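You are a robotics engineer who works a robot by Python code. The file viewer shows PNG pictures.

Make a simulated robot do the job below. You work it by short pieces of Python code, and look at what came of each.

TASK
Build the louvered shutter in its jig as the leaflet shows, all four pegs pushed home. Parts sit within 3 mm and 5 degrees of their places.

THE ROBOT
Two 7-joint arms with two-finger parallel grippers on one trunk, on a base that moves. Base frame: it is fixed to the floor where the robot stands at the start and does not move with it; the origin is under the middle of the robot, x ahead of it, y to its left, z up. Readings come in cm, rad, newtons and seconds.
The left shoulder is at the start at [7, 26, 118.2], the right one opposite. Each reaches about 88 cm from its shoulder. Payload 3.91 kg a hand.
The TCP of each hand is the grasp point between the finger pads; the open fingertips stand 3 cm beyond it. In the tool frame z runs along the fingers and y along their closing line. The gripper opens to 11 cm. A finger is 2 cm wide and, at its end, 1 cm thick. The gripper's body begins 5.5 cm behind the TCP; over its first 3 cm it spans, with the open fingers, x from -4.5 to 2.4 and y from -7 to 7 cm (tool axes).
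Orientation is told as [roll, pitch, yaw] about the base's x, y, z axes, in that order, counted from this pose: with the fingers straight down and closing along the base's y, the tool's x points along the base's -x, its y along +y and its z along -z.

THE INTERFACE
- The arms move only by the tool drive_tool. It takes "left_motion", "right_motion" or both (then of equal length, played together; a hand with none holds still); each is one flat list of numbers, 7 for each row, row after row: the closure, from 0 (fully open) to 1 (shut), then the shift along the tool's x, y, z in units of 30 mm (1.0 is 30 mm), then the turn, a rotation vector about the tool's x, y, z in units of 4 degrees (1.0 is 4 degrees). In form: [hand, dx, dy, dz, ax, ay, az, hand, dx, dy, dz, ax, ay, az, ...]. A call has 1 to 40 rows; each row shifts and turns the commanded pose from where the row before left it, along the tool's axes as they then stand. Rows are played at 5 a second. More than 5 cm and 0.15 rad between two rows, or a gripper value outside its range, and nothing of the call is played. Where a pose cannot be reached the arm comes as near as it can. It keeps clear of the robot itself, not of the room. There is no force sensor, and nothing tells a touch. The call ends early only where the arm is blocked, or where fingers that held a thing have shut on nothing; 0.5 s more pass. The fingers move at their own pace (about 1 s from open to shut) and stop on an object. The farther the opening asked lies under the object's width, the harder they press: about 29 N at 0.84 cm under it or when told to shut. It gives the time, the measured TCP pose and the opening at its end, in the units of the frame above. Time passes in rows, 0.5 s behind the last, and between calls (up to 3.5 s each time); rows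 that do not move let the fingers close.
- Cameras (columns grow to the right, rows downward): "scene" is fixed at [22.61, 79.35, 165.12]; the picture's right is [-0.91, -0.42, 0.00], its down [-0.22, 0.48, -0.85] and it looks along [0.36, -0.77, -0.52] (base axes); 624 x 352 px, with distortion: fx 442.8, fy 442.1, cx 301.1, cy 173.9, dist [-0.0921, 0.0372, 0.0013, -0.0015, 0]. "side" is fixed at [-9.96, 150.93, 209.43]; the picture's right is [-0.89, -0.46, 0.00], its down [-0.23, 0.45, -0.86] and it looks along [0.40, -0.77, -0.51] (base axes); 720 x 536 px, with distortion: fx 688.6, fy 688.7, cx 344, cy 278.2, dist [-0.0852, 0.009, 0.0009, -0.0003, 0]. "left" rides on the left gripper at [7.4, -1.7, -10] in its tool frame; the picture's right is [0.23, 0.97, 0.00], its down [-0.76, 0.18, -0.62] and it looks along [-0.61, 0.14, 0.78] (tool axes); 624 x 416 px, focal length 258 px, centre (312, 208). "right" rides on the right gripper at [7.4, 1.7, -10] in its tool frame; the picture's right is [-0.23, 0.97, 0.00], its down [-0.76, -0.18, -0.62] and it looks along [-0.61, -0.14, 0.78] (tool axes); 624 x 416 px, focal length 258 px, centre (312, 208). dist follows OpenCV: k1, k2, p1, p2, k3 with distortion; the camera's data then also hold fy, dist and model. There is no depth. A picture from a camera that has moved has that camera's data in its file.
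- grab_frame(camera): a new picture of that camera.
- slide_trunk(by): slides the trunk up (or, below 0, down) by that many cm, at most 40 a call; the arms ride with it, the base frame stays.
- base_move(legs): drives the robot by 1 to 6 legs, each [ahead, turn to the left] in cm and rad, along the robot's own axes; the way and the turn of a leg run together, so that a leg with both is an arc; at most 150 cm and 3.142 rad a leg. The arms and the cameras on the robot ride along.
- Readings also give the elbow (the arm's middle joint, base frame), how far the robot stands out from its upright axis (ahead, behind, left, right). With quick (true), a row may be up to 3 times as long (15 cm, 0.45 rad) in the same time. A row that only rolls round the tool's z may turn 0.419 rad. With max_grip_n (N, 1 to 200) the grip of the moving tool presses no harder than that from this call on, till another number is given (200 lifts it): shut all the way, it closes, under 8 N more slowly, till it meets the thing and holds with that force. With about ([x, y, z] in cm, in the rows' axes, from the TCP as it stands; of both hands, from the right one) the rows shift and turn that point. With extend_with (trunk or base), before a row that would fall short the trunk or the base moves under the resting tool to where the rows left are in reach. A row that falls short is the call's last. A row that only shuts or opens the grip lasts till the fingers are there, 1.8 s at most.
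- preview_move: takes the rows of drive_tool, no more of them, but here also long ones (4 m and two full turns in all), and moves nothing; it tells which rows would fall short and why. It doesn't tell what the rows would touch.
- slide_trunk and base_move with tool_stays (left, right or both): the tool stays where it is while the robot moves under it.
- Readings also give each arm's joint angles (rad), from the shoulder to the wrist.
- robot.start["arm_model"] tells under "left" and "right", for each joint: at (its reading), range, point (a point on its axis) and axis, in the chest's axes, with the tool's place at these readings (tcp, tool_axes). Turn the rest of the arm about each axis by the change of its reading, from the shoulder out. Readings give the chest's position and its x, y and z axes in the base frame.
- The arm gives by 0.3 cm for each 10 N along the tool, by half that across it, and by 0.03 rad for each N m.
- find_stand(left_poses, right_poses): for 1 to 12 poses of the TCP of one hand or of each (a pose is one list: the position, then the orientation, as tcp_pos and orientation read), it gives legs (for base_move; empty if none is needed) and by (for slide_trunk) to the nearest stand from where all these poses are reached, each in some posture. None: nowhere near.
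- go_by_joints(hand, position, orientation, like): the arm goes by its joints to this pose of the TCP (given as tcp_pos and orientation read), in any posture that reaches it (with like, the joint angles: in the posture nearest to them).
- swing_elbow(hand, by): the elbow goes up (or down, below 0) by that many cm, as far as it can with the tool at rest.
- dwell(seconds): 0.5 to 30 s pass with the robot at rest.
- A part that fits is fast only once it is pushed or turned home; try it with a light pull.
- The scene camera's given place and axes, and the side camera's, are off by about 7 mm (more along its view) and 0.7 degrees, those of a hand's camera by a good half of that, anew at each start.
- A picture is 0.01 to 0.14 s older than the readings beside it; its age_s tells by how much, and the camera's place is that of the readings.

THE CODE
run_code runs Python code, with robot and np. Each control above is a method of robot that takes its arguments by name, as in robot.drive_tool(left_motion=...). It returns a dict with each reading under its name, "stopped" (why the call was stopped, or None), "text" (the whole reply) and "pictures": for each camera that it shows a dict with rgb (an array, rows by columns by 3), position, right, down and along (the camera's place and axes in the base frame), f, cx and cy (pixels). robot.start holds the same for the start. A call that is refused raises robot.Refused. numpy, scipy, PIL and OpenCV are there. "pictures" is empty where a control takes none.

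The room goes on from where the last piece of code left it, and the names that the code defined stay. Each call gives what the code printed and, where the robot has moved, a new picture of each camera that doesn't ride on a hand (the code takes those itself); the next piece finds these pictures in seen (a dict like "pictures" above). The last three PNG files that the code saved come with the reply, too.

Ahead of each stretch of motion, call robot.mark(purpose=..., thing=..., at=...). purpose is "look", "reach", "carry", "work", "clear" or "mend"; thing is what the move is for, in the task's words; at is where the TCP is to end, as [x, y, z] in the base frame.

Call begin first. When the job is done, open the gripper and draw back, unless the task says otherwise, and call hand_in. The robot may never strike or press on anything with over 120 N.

Request:
begin()

```text
The code runs in /workdir/runs/start0.
time: 0.0
left_tcp_pos: [45.63, 1.63, 122.23]
left_orientation: [0.001, -0.001, 0.001]
left_gripper_width: 11.0
left_joint angles: [2.63, -0.04, -2.162, 1.604, -0.862, 1.037, -3.007]
left_elbow: [27.18, 22.02, 150.15]
right_tcp_pos: [42.86, -36.23, 112.71]
right_orientation: [0.001, -0.001, 0.001]
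right_gripper_width: 11.01
right_joint angles: [-0.401, 2.473, 0.531, 2.093, -1.045, 0.646, 2.702]
right_elbow: [21.66, -48.24, 145.44]
trunk travel left (down, up): [-69.2, 24.8]
robot x, y, heading: [-0.46, -0.22, -0.003]
stands out: [50.3, 28.4, 32.6, 56.4]
chest position: [0.06, 0.13, 118.24]
chest axes: [[1.0, 0.0, -0.0001], [0.0, 1.0, 0.0002], [0.0001, -0.0002, 1.0]]
at 0 s; pictures: scene, side
```

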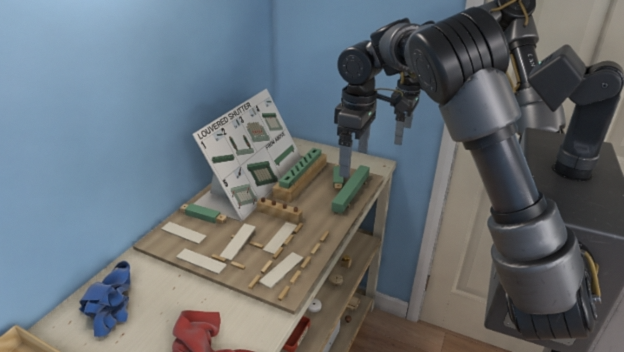

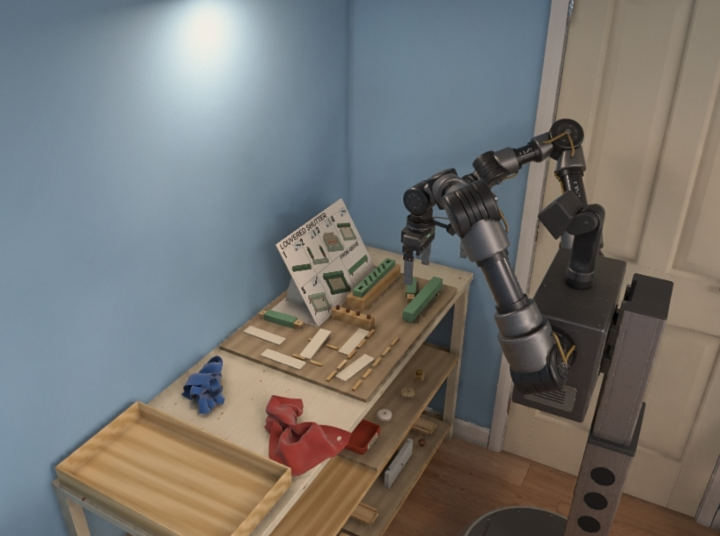

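```python
import numpy as np, cv2
from PIL import Image
print(robot.start.keys())
print(robot.start['text'])
print(robot.start['arm_model'])
P={}
for c in ['scene','side','left','right']:
    r=robot.grab_frame(camera=c)
    P[c]=r['pictures'][c]
    print(c,{k:v for k,v in P[c].items() if k!='rgb'})
def save(a,name,s=1,box=None):
    im=Image.fromarray(np.asarray(a).astype(np.uint8))
    if box: im=im.crop(box)
    im=im.resize((int(im.width*s),int(im.height*s)),Image.BICUBIC)
    im.save(name)
save(P['left']['rgb'],'l.png',2.5)
save(P['right']['rgb'],'r.png',2.5)
save(P['scene']['rgb'],'s.png',5,(120,80,410,330))
```

```text
dict_keys(['stopped', 'text', 'time', 'left_tcp_pos', 'left_orientation', 'left_gripper_width', 'left_joint angles', 'left_elbow', 'right_tcp_pos', 'right_orientation', 'right_gripper_width', 'right_joint angles', 'right_elbow', 'trunk travel left (down, up)', 'robot x, y, heading', 'stands out', 'chest position', 'chest axes', 'pictures', 'arm_model'])
time: 0.0
left_tcp_pos: [45.63, 1.63, 122.23]
left_orientation: [0.001, -0.001, 0.001]
left_gripper_width: 11.0
left_joint angles: [2.63, -0.04, -2.162, 1.604, -0.862, 1.037, -3.007]
left_elbow: [27.18, 22.02, 150.15]
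right_tcp_pos: [42.86, -36.23, 112.71]
right_orientation: [0.001, -0.001, 0.001]
right_gripper_width: 11.01
right_joint angles: [-0.401, 2.473, 0.531, 2.093, -1.045, 0.646, 2.702]
right_elbow: [21.66, -48.24, 145.44]
trunk travel left (down, up): [-69.2, 24.8]
robot x, y, heading: [-0.46, -0.22, -0.003]
stands out: [50.3, 28.4, 32.6, 56.4]
chest position: [0.06, 0.13, 118.24]
chest axes: [[1.0, 0.0, -0.0001], [0.0, 1.0, 0.0002], [0.0001, -0.0002, 1.0]]
{'left': {'at': [2.62934, -0.04084, -2.16281, 1.60361, -0.86272, 1.03673, -3.00755], 'range': [[-1.15192, 2.96706], [-0.40143, 2.56563], [-2.56563, 2.56563], [0.03491, 2.51327], [-1.46608, 1.46608], [-2.00713, 2.00713], [-3.00197, 3.00197]], 'point': [[6.98, 18.8, 0.01], [6.98, 26.04, 0.0], [12.54, 25.57, 9.89], [26.97, 21.92, 32.02], [39.06, 2.51, 27.0], [45.67, 1.62, 23.06], [45.67, 1.62, 17.56]], 'axis': [[0.0, -1.0, 0.0002], [-0.8717, 0.0001, 0.49], [-0.4896, 0.0407, -0.871], [0.7345, 0.5575, -0.3868], [-0.5047, 0.0679, -0.8606], [0.1333, 0.9911, 0.0001], [0.0002, -0.0001, 1.0]], 'slides': [False, False, False, False, False, False, False], 'tcp': [45.66, 1.62, 4.06], 'tool_axes': [[-1.0, -0.0004, 0.0002], [-0.0004, 1.0, 0.0001], [-0.0002, 0.0001, -1.0]]}, 'right': {'at': [-0.4023, 2.47226, 0.53128, 2.09195, -1.04493, 0.64542, 2.70142], 'range': [[-1.15192, 2.96706], [-0.40143, 2.56563], [-2.56563, 2.56563], [0.03491, 2.51327], [-1.46608, 1.46608], [-2.00713, 2.00713], [-3.00197, 3.00197]], 'point': [[6.98, -18.76, 0.01], [6.98, -25.99, 0.01], [10.47, -33.04, 8.21], [21.44, -48.24, 27.18], [38.58, -34.13, 19.73], [42.8, -36.12, 13.54], [42.8, -36.12, 8.04]], 'axis': [[0.0, -1.0, 0.0002], [-0.9202, 0.0001, 0.3914], [0.3069, -0.6203, 0.7218], [-0.2569, 0.6762, 0.6904], [0.7224, -0.3402, 0.602], [0.4263, 0.9046, -0.0004],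 [0.0003, -0.0005, -1.0]], 'slides': [False, False, False, False, False, False, False], 'tcp': [42.8, -36.13, -5.46], 'tool_axes': [[-1.0, 0.0002, -0.0003], [0.0002, 1.0, -0.0005], [0.0003, -0.0005, -1.0]]}}
scene {'position': array([ 22.61,  79.35, 165.12]), 'right': array([-0.9087, -0.4174,  0.    ]), 'down': array([-0.2185,  0.4758, -0.852 ]), 'along': array([ 0.3556, -0.7742, -0.5236]), 'f': 442.8, 'cx': 301.1, 'cy': 173.9, 'fy': 442.1, 'dist': array([-0.0921,  0.0372,  0.0013, -0.0015,  0.    ]), 'model': 'radial', 'age_s': 0.046}
side {'position': array([ -9.96, 150.93, 209.43]), 'right': array([-0.887 , -0.4617,  0.    ]), 'down': array([-0.2332,  0.4481, -0.863 ]), 'along': array([ 0.3985, -0.7655, -0.5051]), 'f': 688.6, 'cx': 344.0, 'cy': 278.2, 'fy': 688.7, 'dist': array([-0.0852,  0.009 ,  0.0009, -0.0003,  0.    ]), 'model': 'radial', 'age_s': 0.042}
left {'position': array([ 3.8180e+01, -3.0000e-02,  1.3207e+02]), 'right': array([-2.290e-01,  9.735e-01,  5.000e-04]), 'down': array([0.7609, 0.1786, 0.6238]), 'along': array([ 0.6071,  0.1433, -0.7816]), 'f': 257.5, 'cx': 312.0, 'cy': 208.0, 'age_s': 0.042}
right {'position': array([ 35.45, -34.32, 122.92]), 'right': array([ 2.277e-01,  9.737e-01, -9.000e-04]), 'down': array([ 0.7618, -0.1776,  0.623 ]), 'along': array([ 0.6065, -0.1426, -0.7821]), 'f': 257.5, 'cx': 312.0, 'cy': 208.0, 'age_s': 0.037}
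at 0 s; pictures: l.png, r.png, s.png
```

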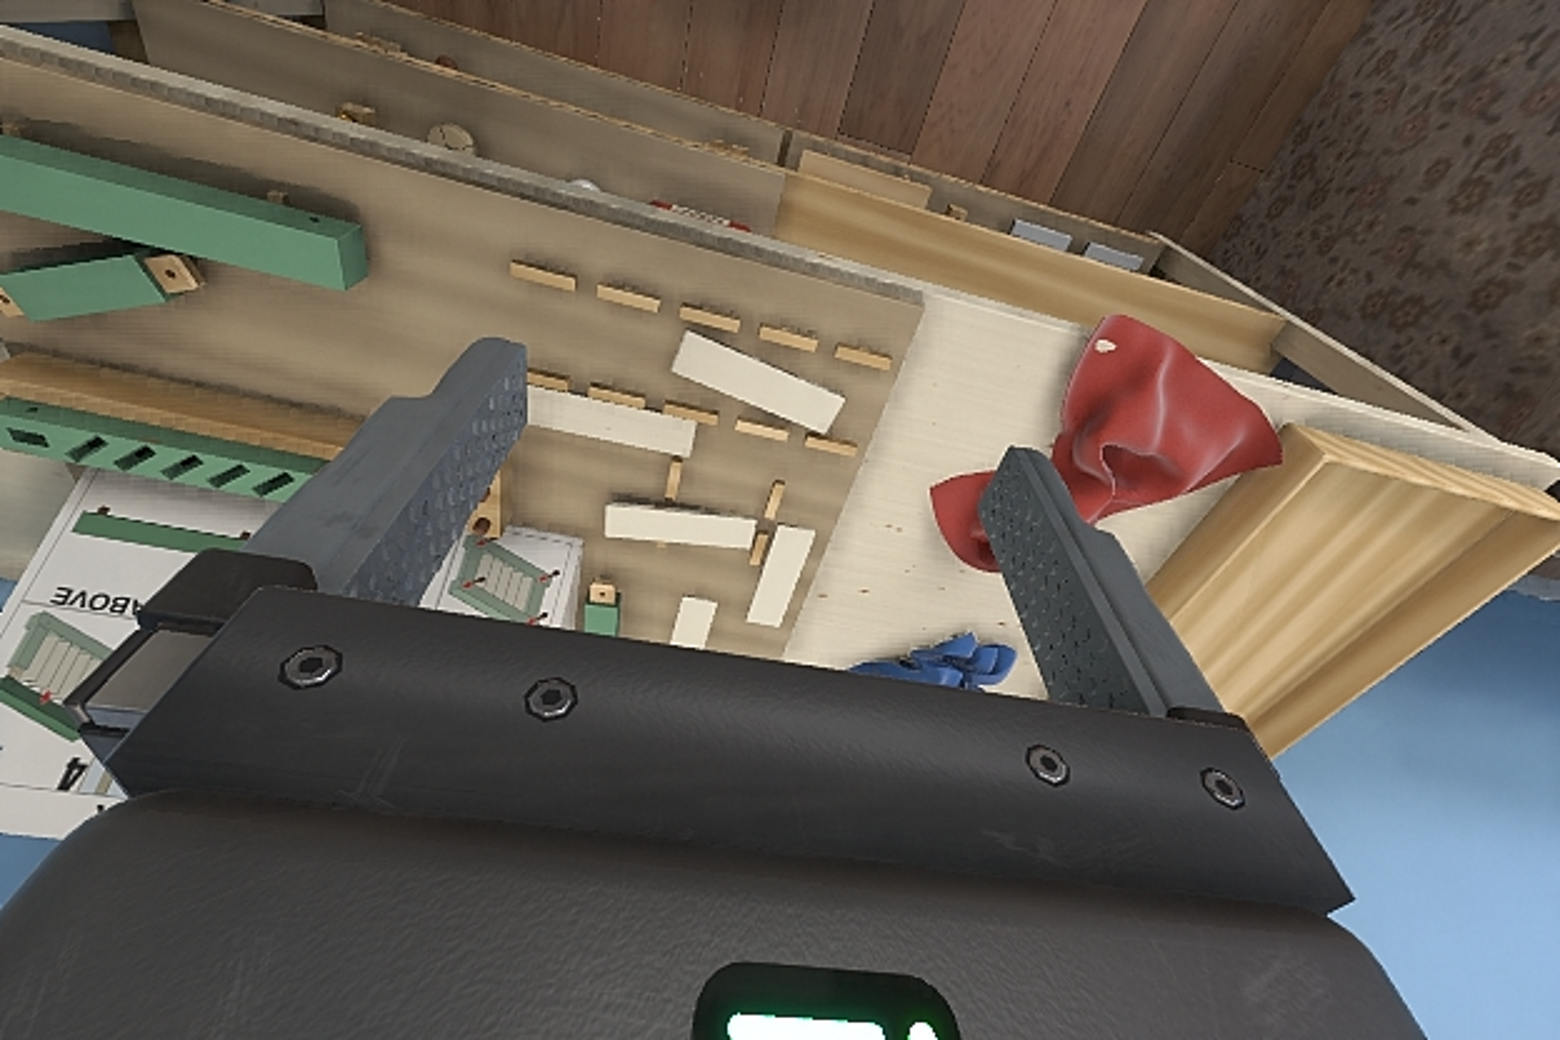

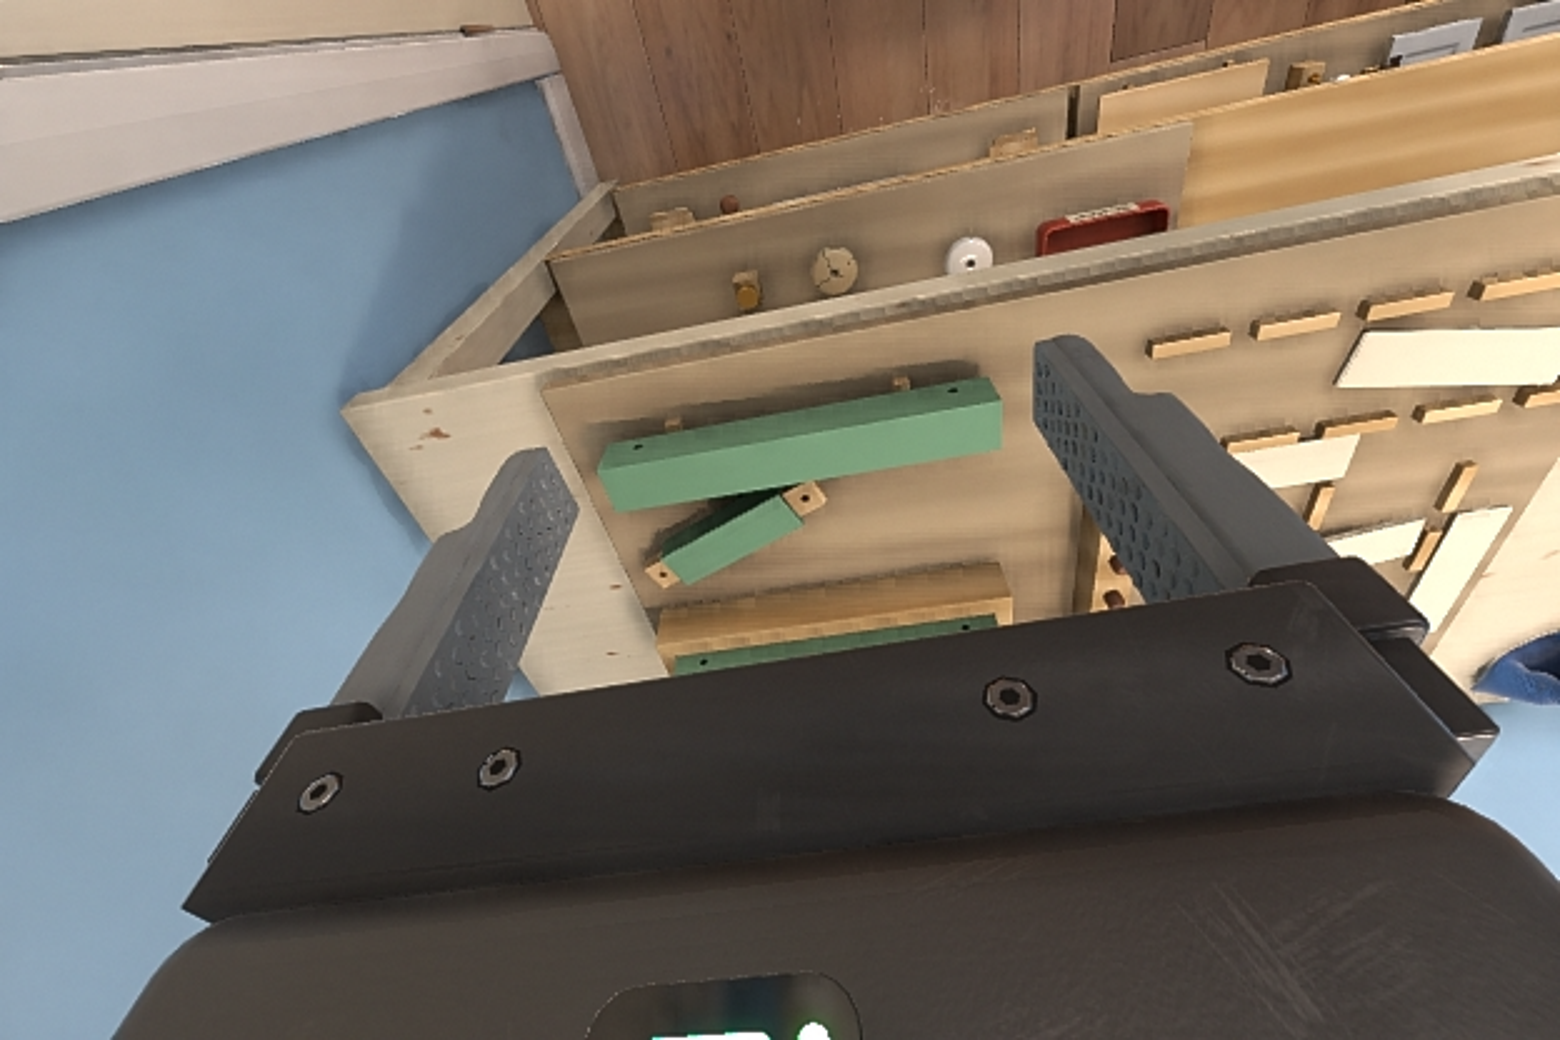

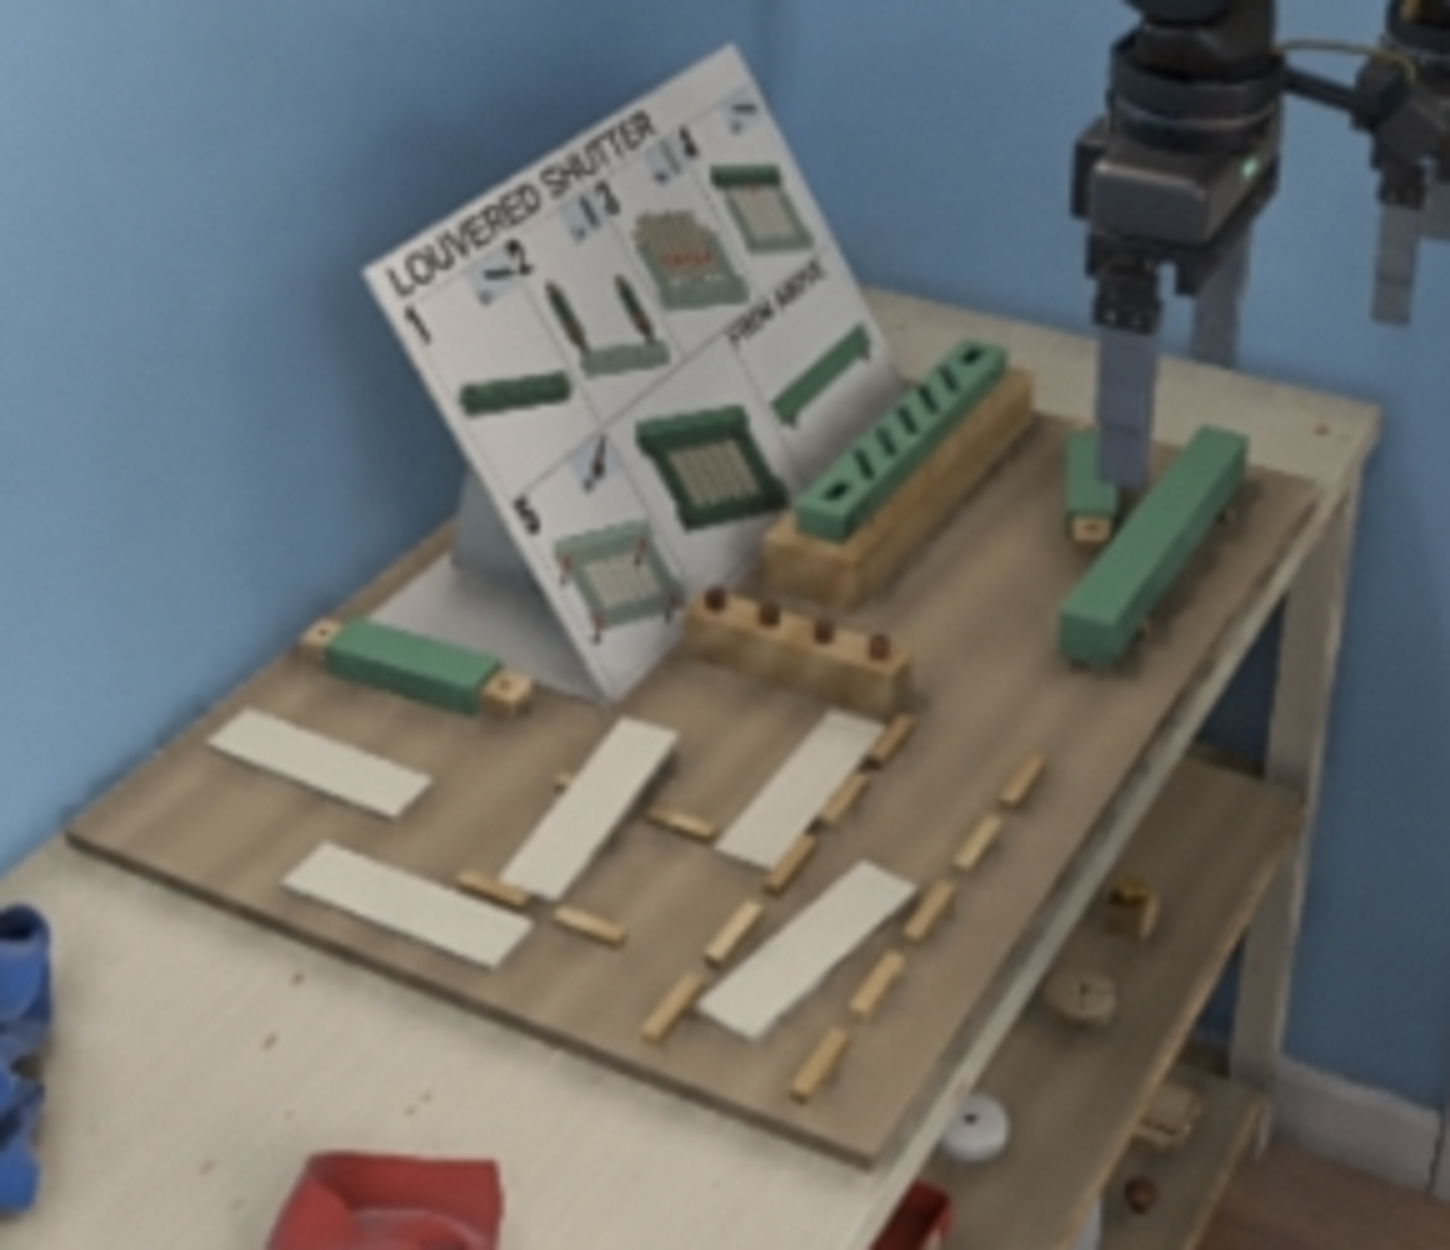

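```python
import time
def grab(c,n=1):
    acc=None
    for i in range(n):
        r=robot.grab_frame(camera=c)
        p=r['pictures'][c]
        acc=p['rgb'].astype(float) if acc is None else acc+p['rgb']
    p=dict(p); p['rgb']=(acc/n)
    p['r']={k:v for k,v in r.items() if k!='pictures'}
    return p
t=time.time()
for c in ['scene','side','left','right']:
    P[c]=grab(c,8)
print(time.time()-t)
print(P['left']['r'])
save(P['scene']['rgb'],'s.png',9,(180,80,320,230))
save(P['side']['rgb'],'d.png',6,(210,190,480,420))
```

```text
15.46724534034729
{'stopped': None, 'text': 'taken', 'taken': ''}
at 0 s; pictures: s.png, d.png
```

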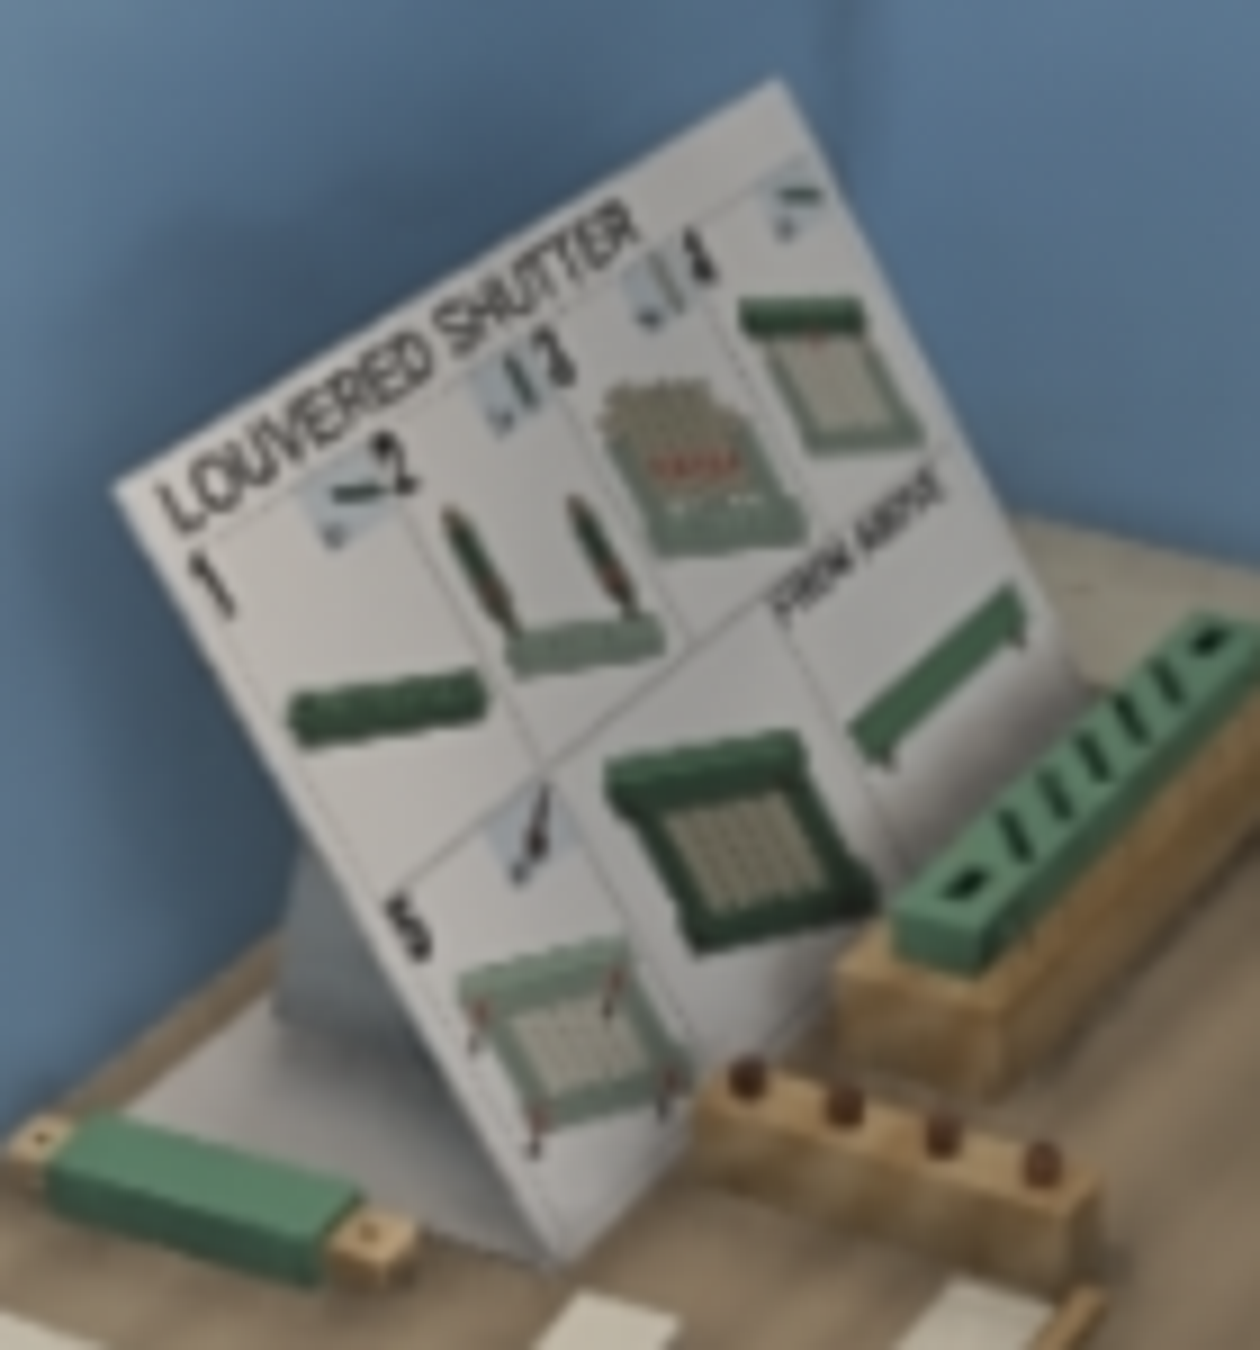

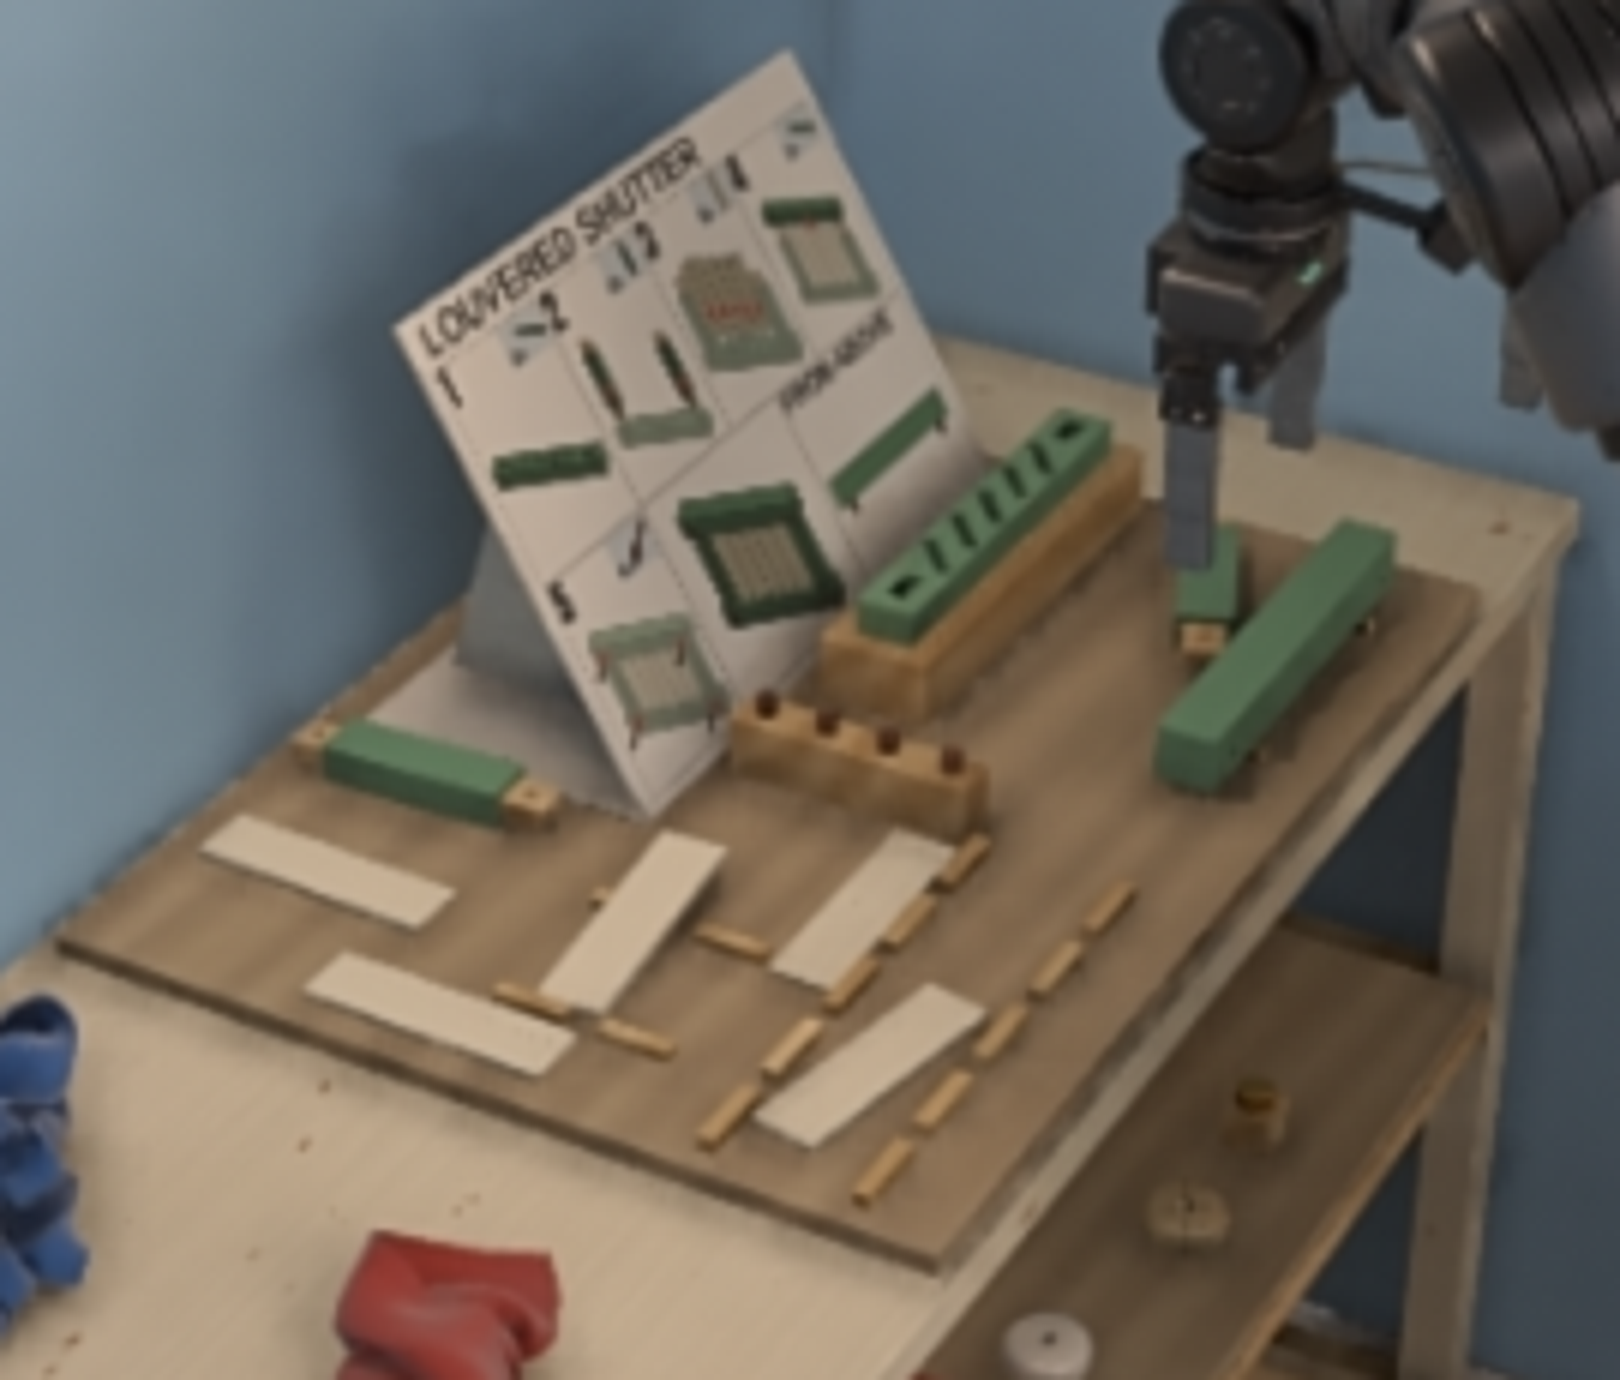

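```python
from scipy.spatial.transform import Rotation as Rot
from scipy.optimize import least_squares
def Rc(p): return np.array([p['right'],p['down'],p['along']]).T
def Kd(p):
    K=np.array([[p['f'],0,p['cx']],[0,p.get('fy',p['f']),p['cy']],[0,0,1.]])
    return K,np.array(p.get('dist',np.zeros(5)),float)
def proj(p,X):
    X=np.atleast_2d(np.array(X,float))
    c=(X-p['position'])@Rc(p)
    K,d=Kd(p)
    x=c[:,0]/c[:,2]; y=c[:,1]/c[:,2]; r2=x*x+y*y
    k=1+d[0]*r2+d[1]*r2**2+d[4]*r2**3
    xd=x*k+2*d[2]*x*y+d[3]*(r2+2*x*x); yd=y*k+d[2]*(r2+2*y*y)+2*d[3]*x*y
    return np.stack([K[0,0]*xd+K[0,2],K[1,1]*yd+K[1,2]],1)
def ray(p,uv):
    K,d=Kd(p)
    n=cv2.undistortPoints(np.array(uv,float).reshape(-1,1,2),K,d).reshape(-1,2)
    v=np.c_[n,np.ones(len(n))]@Rc(p).T
    return v/np.linalg.norm(v,axis=1)[:,None]
def onz(p,uv,z):
    v=ray(p,uv); return p['position']+v*((z-p['position'][2])/v[:,2])[:,None]
def tri(obs):
    A=np.zeros((3,3));b=np.zeros(3)
    for p,uv in obs:
        v=ray(p,uv)[0]; M=np.eye(3)-np.outer(v,v); A+=M;b+=M@p['position']
    X=np.linalg.solve(A,b)
    return X,[np.round(proj(p,X)[0]-uv,1) for p,uv in obs]
np.set_printoptions(precision=3,suppress=True,linewidth=150)
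src=np.array([[112,487],[778,76],[1130,760],[555,1272]])/9+[180,80]-0.5
H=cv2.getPerspectiveTransform(src.astype(np.float32),np.float32([[0,0],[1400,0],[1400,1000],[0,1000]]))
save(np.clip(cv2.warpPerspective(P['scene']['rgb'],H,(1400,1000),flags=cv2.INTER_CUBIC)*1.3,0,255),'leaf.png')
save(P['left']['rgb'],'l.png',4,(0,20,400,340))
save(P['right']['rgb'],'r.png',4,(200,70,624,290))
```

```text
at 0 s; pictures: leaf.png, l.png, r.png
```

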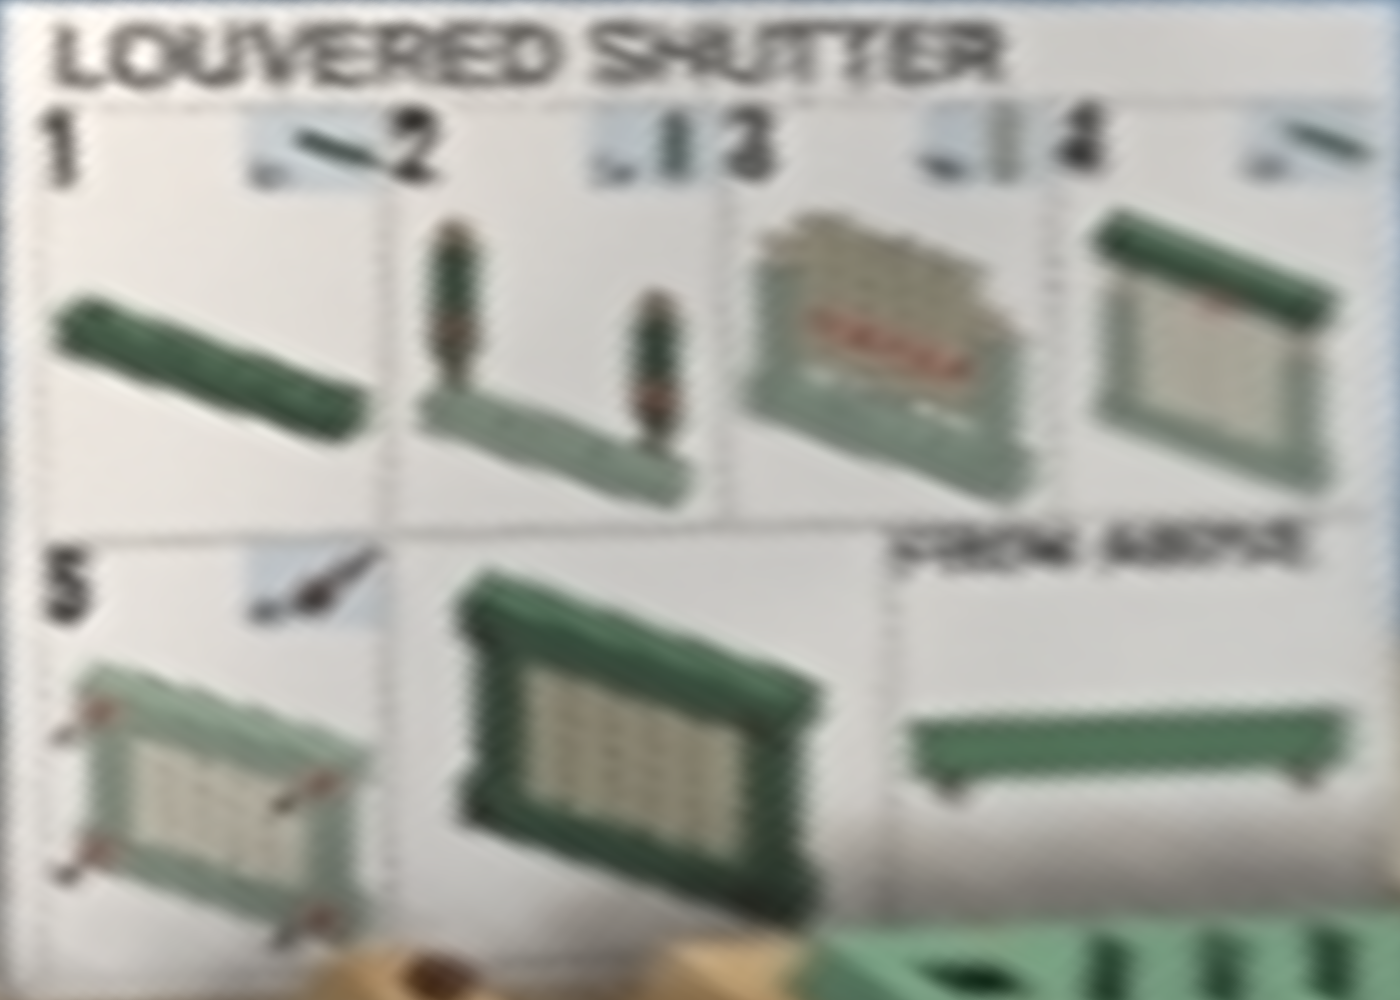

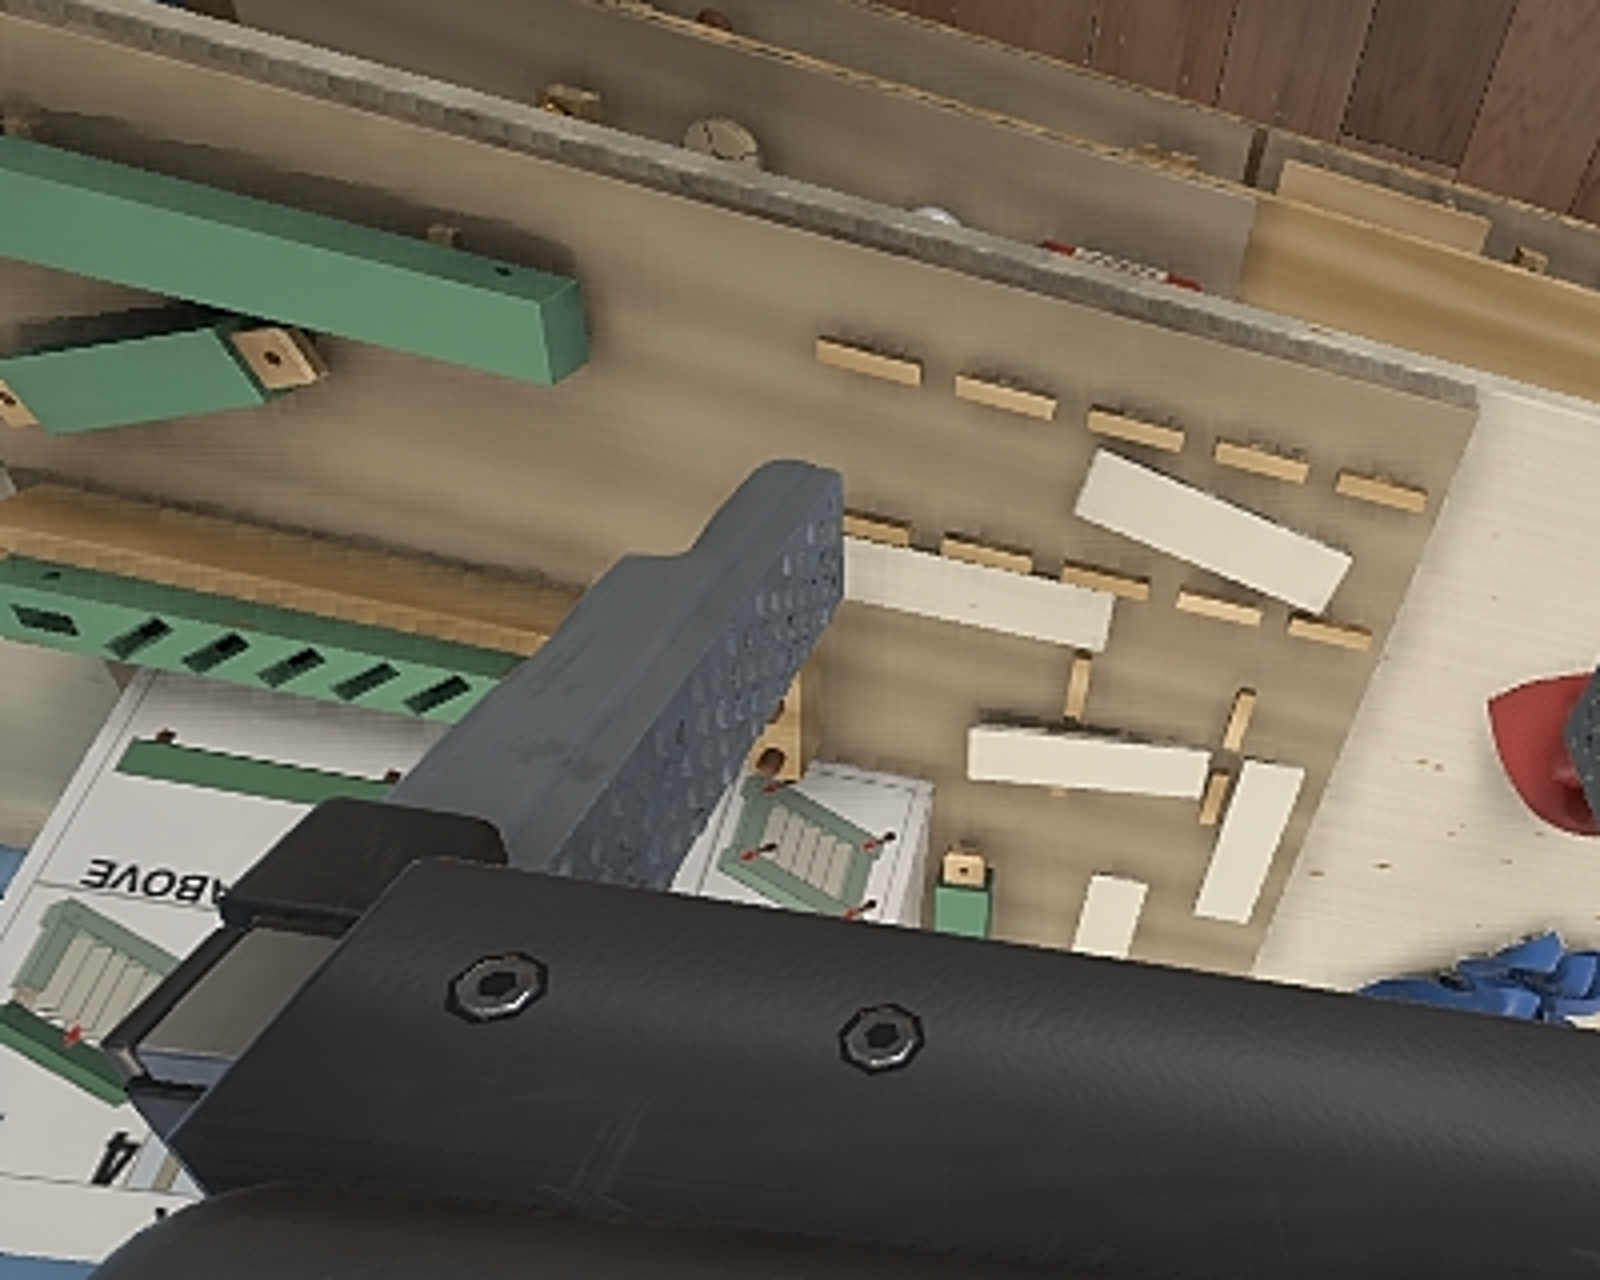

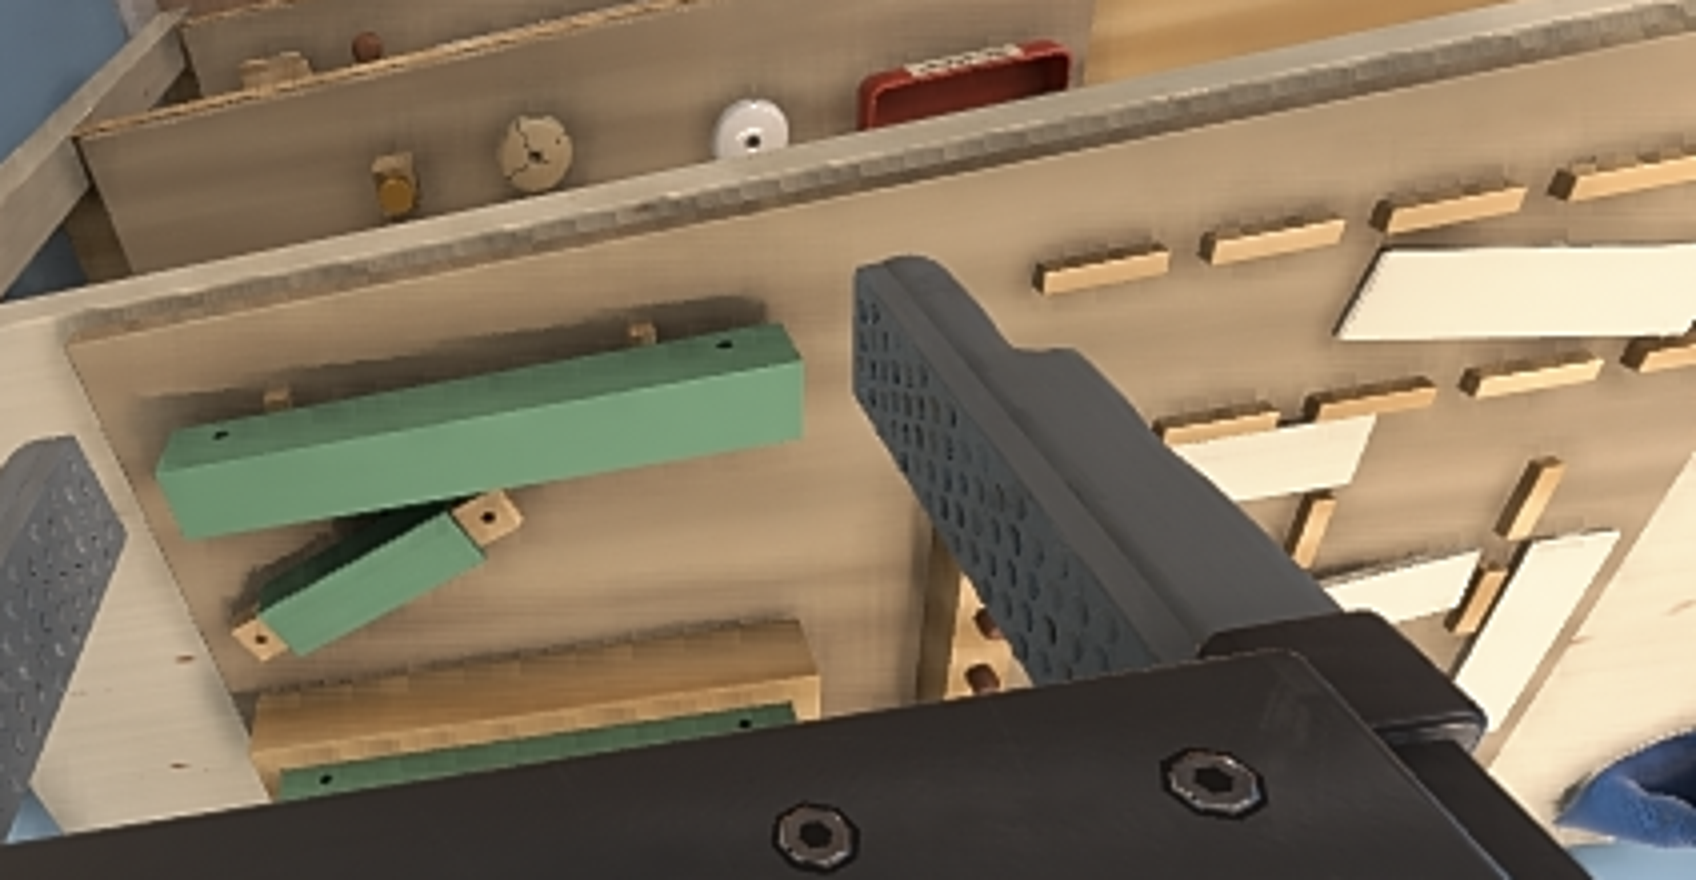

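```python
L0=lambda x,y:(P['left'],np.array([x/4,20+y/4]))
R0=lambda x,y:(P['right'],np.array([200+x/4,70+y/4]))
S0=lambda x,y:(P['scene'],np.array([120+x/5,80+y/5]))
D0=lambda x,y:(P['side'],np.array([210+x/6,190+y/6]))
pts={
'board_nl':[L0(1478,408),S0(872,1158),D0(938,1262)],
'board_nr':[R0(66,347),S0(1318,482),D0(1480,594)],
'top_nl':[L0(541,303),R0(802,361),S0(1108,627),D0(1207,752)],
'top_fl':[L0(552,385),R0(802,436),S0(1061,612),D0(1158,735)],
'top_nr':[R0(157,471),S0(1248,437),D0(1395,534)],
'top_fr':[R0(188,540),S0(1204,426),D0(1345,520)],
'top_hole_l':[L0(503,271),R0(724,345)],
'railA_h1':[L0(273,358),R0(488,517),S0(1092,526),D0(1205,635)],
'bot_hole_r':[L0(52,575),R0(325,779)],
'mort_r':[L0(45,620),S0(971,355),D0(1069,429)],
'mort_l':[S0(836,491),D0(904,586)],
'slot1':[L0(140,638),S0(950,380),D0(1041,458)],
'slot2':[L0(217,653),S0(930,400),D0(1016,481)],
'slot3':[L0(292,667),S0(908,421),D0(990,505)],
'slot4':[L0(365,681),S0(887,442),D0(963,529)],
'slot5':[L0(437,695),S0(864,464),D0(936,554)],
's1a':[L0(1099,449),R0(1388,249),S0(916,887),D0(987,1013)],
's1b':[L0(1075,513),R0(1338,338),S0(863,861),D0(932,984)],
's1c':[L0(1322,614),S0(697,1008),D0(755,1117)],
's1d':[L0(1352,560),S0(750,1038),D0(809,1148)],
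's2a':[L0(1104,651),R0(1349,483),S0(716,848),D0(773,967)],
's2b':[S0(832,710),D0(898,829)],
's3a':[L0(969,729),S0(678,733),D0(726,849)],
's3b':[L0(969,779),S0(624,716),D0(666,831)],
's3c':[L0(1202,797),S0(501,880),D0(540,993)],
's3d':[L0(1210,752),R0(1481,551),S0(553,899),D0(596,1013)],
's4a':[L0(1246,760),R0(1531,541),S0(531,926),D0(576,1037)],
's4b':[L0(1304,768),R0(1620,531),S0(494,967),D0(536,1075)],
's4c':[L0(1248,921),S0(281,881),D0(304,988)],
's4d':[L0(1195,914),S0(326,843),D0(346,953)],
's5a':[L0(1093,874),S0(432,778),D0(456,891)],
's5b':[L0(1147,883),S0(394,817),D0(416,927)],
's5c':[S0(206,742),D0(200,849)],
's5d':[S0(250,708),D0(243,815)],
'railB_h1':[L0(963,870),S0(506,685),D0(532,795)],
'railB_h2':[S0(324,633),D0(319,736)],
'peg4':[L0(768,765),S0(715,595),D0(767,698)],
'peg3':[S0(769,610),D0(827,716)],
'peg2':[S0(824,627),D0(888,735)],
'peg1':[S0(879,642),D0(952,754)],
}
for k,o in pts.items():
    X,e=tri(o); print(k,X,e)
```

```text
board_nl [53.64  15.086 82.274] [array([-0.6,  1.3]), array([0.8, 2.2]), array([ 0. , -1.3])]
board_nr [ 52.127 -55.932  80.979] [array([-0.8, -2.4]), array([-0.4, -0.1]), array([-0.6, -0.6])]
top_nl [ 57.131 -25.482  86.381] [array([4.5, 2.2]), array([-2.1, -2. ]), array([0.2, 0.2]), array([ 0.2, -1.8])]
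top_fl [ 60.333 -25.579  86.593] [array([3.8, 0.4]), array([-1.9, -2.9]), array([-0.1, -0.1]), array([-0.5, -2.1])]
top_nr [ 56.568 -52.253  85.775] [array([-0.4, -2.2]), array([-0.2, -0.4]), array([-0.7, -0.4])]
top_fr [ 59.831 -52.078  86.101] [array([-0.4, -3.8]), array([-0.3, -0.7]), array([-1. , -0.7])]
top_hole_l [ 56.402 -27.975  85.641] [array([-0.3,  0.9]), array([ 0., -1.])]
railA_h1 [ 63.162 -39.137  84.336] [array([3., 1.]), array([-1.1, -2.4]), array([ 0.3, -0.6]), array([-0.6, -1. ])]
bot_hole_r [ 74.694 -49.96   88.715] [array([-1.1,  1.2]), array([ 0.2, -1.3])]
mort_r [ 77.562 -51.767  87.824] [array([ 1.3, -1.7]), array([ 0. , -0.4]), array([-0.5, -0.5])]
mort_l [ 80.025 -34.444  85.083] [array([0.1, 0.1]), array([-0.1, -0.1])]
slot1 [ 77.352 -47.295  88.094] [array([ 1.3, -1.9]), array([-0.2, -0.6]), array([-0.4, -0.6])]
slot2 [ 77.347 -43.763  88.269] [array([ 1.1, -1.8]), array([-0.2, -0.5]), array([-0.4, -0.5])]
slot3 [ 77.496 -40.45   88.257] [array([ 0.9, -1.6]), array([-0.1, -0.5]), array([-0.4, -0.4])]
slot4 [ 77.556 -37.052  88.36 ] [array([ 0.7, -1.4]), array([-0.3, -0.4]), array([-0.2, -0.4])]
slot5 [ 77.647 -33.661  88.432] [array([ 0.6, -1.2]), array([-0.2, -0.3]), array([-0.2, -0.4])]
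s1a [59.302 -2.164 83.479] [array([1.9, 1.2]), array([-2.5, -0.8]), array([0.4, 0.9]), array([ 0. , -1.6])]
s1b [62.89  -2.948 83.512] [array([1.5, 0.9]), array([-1.9, -1.7]), array([0.2, 0.5]), array([-0.3, -1.5])]
s1c [65.784 10.61  83.231] [array([-0.2,  0. ]), array([0. , 1.4]), array([-0. , -1.1])]
s1d [62.398 11.285 83.086] [array([-0.3,  0.3]), array([-0. ,  1.7]), array([ 0.2, -1.2])]
s2a [70.738 -0.397 83.64 ] [array([0.9, 0.6]), array([-1.4, -2.4]), array([-0.1,  0.4]), array([-0.4, -1.6])]
s2b [ 72.268 -18.04   80.403] [array([0.3, 0.1]), array([-0.3, -0.1])]
s3a [77.191 -7.503 84.291] [array([ 0. , -0.5]), array([-0.3,  0.8]), array([-0. , -0.9])]
s3b [80.668 -7.195 84.611] [array([ 0.1, -0.7]), array([-0.3,  0.8]), array([-0.1, -1.1])]
s3c [80.117  6.871 83.366] [array([-0.1, -0.2]), array([-0.3,  1.2]), array([ 0.1, -1.1])]
s3d [76.698  6.974 83.552] [array([1.1, 1.2]), array([-2.2, -2. ]), array([-0.3,  0.8]), array([ 0.3, -1.6])]
s4a [76.669  9.181 83.529] [array([1. , 0.7]), array([-2. , -1.7]), array([-0.3,  0.7]), array([ 0.1, -1.6])]
s4b [76.671 12.798 83.633] [array([0.9, 1.6]), array([-2.4, -2.3]), array([-0.5,  1. ]), array([ 0.6, -1.7])]
s4c [90.754 12.262 83.477] [array([-0.3,  0.5]), array([-0.3,  1.6]), array([ 0.5, -0.9])]
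s4d [90.662  8.547 83.407] [array([-0.1, -0.3]), array([-0.6,  1.2]), array([ 0.3, -1.2])]
s5a [88.611  1.166 83.282] [array([-0.1, -0. ]), array([-0.3,  1.1]), array([ 0.2, -1. ])]
s5b [88.731  4.832 83.193] [array([-0.2, -0. ]), array([-0.5,  1. ]), array([ 0.4, -0.8])]
s5c [105.007   1.667  80.891] [array([0.3, 0.7]), array([-0.3, -0.6])]
s5d [104.956  -2.409  80.675] [array([0.3, 0.6]), array([-0.3, -0.6])]
railB_h1 [88.888 -7.117 84.349] [array([ 0.1, -0.5]), array([-0.4,  0.7]), array([ 0.1, -1. ])]
railB_h2 [104.679  -9.771  81.705] [array([0.2, 0.6]), array([-0.2, -0.6])]
peg4 [ 80.34  -18.015  86.752] [array([ 0.2, -0.6]), array([-0.1,  0.2]), array([-0.2, -0.5])]
peg3 [ 78.288 -21.275  84.152] [array([0.1, 0.1]), array([-0.2, -0.1])]
peg2 [ 74.422 -21.226  84.051] [array([0., 0.]), array([-0., -0.])]
peg1 [ 71.012 -22.208  83.267] [array([0.2, 0.1]), array([-0.2, -0.1])]
at 0 s; pictures: none, as the robot has not moved
```

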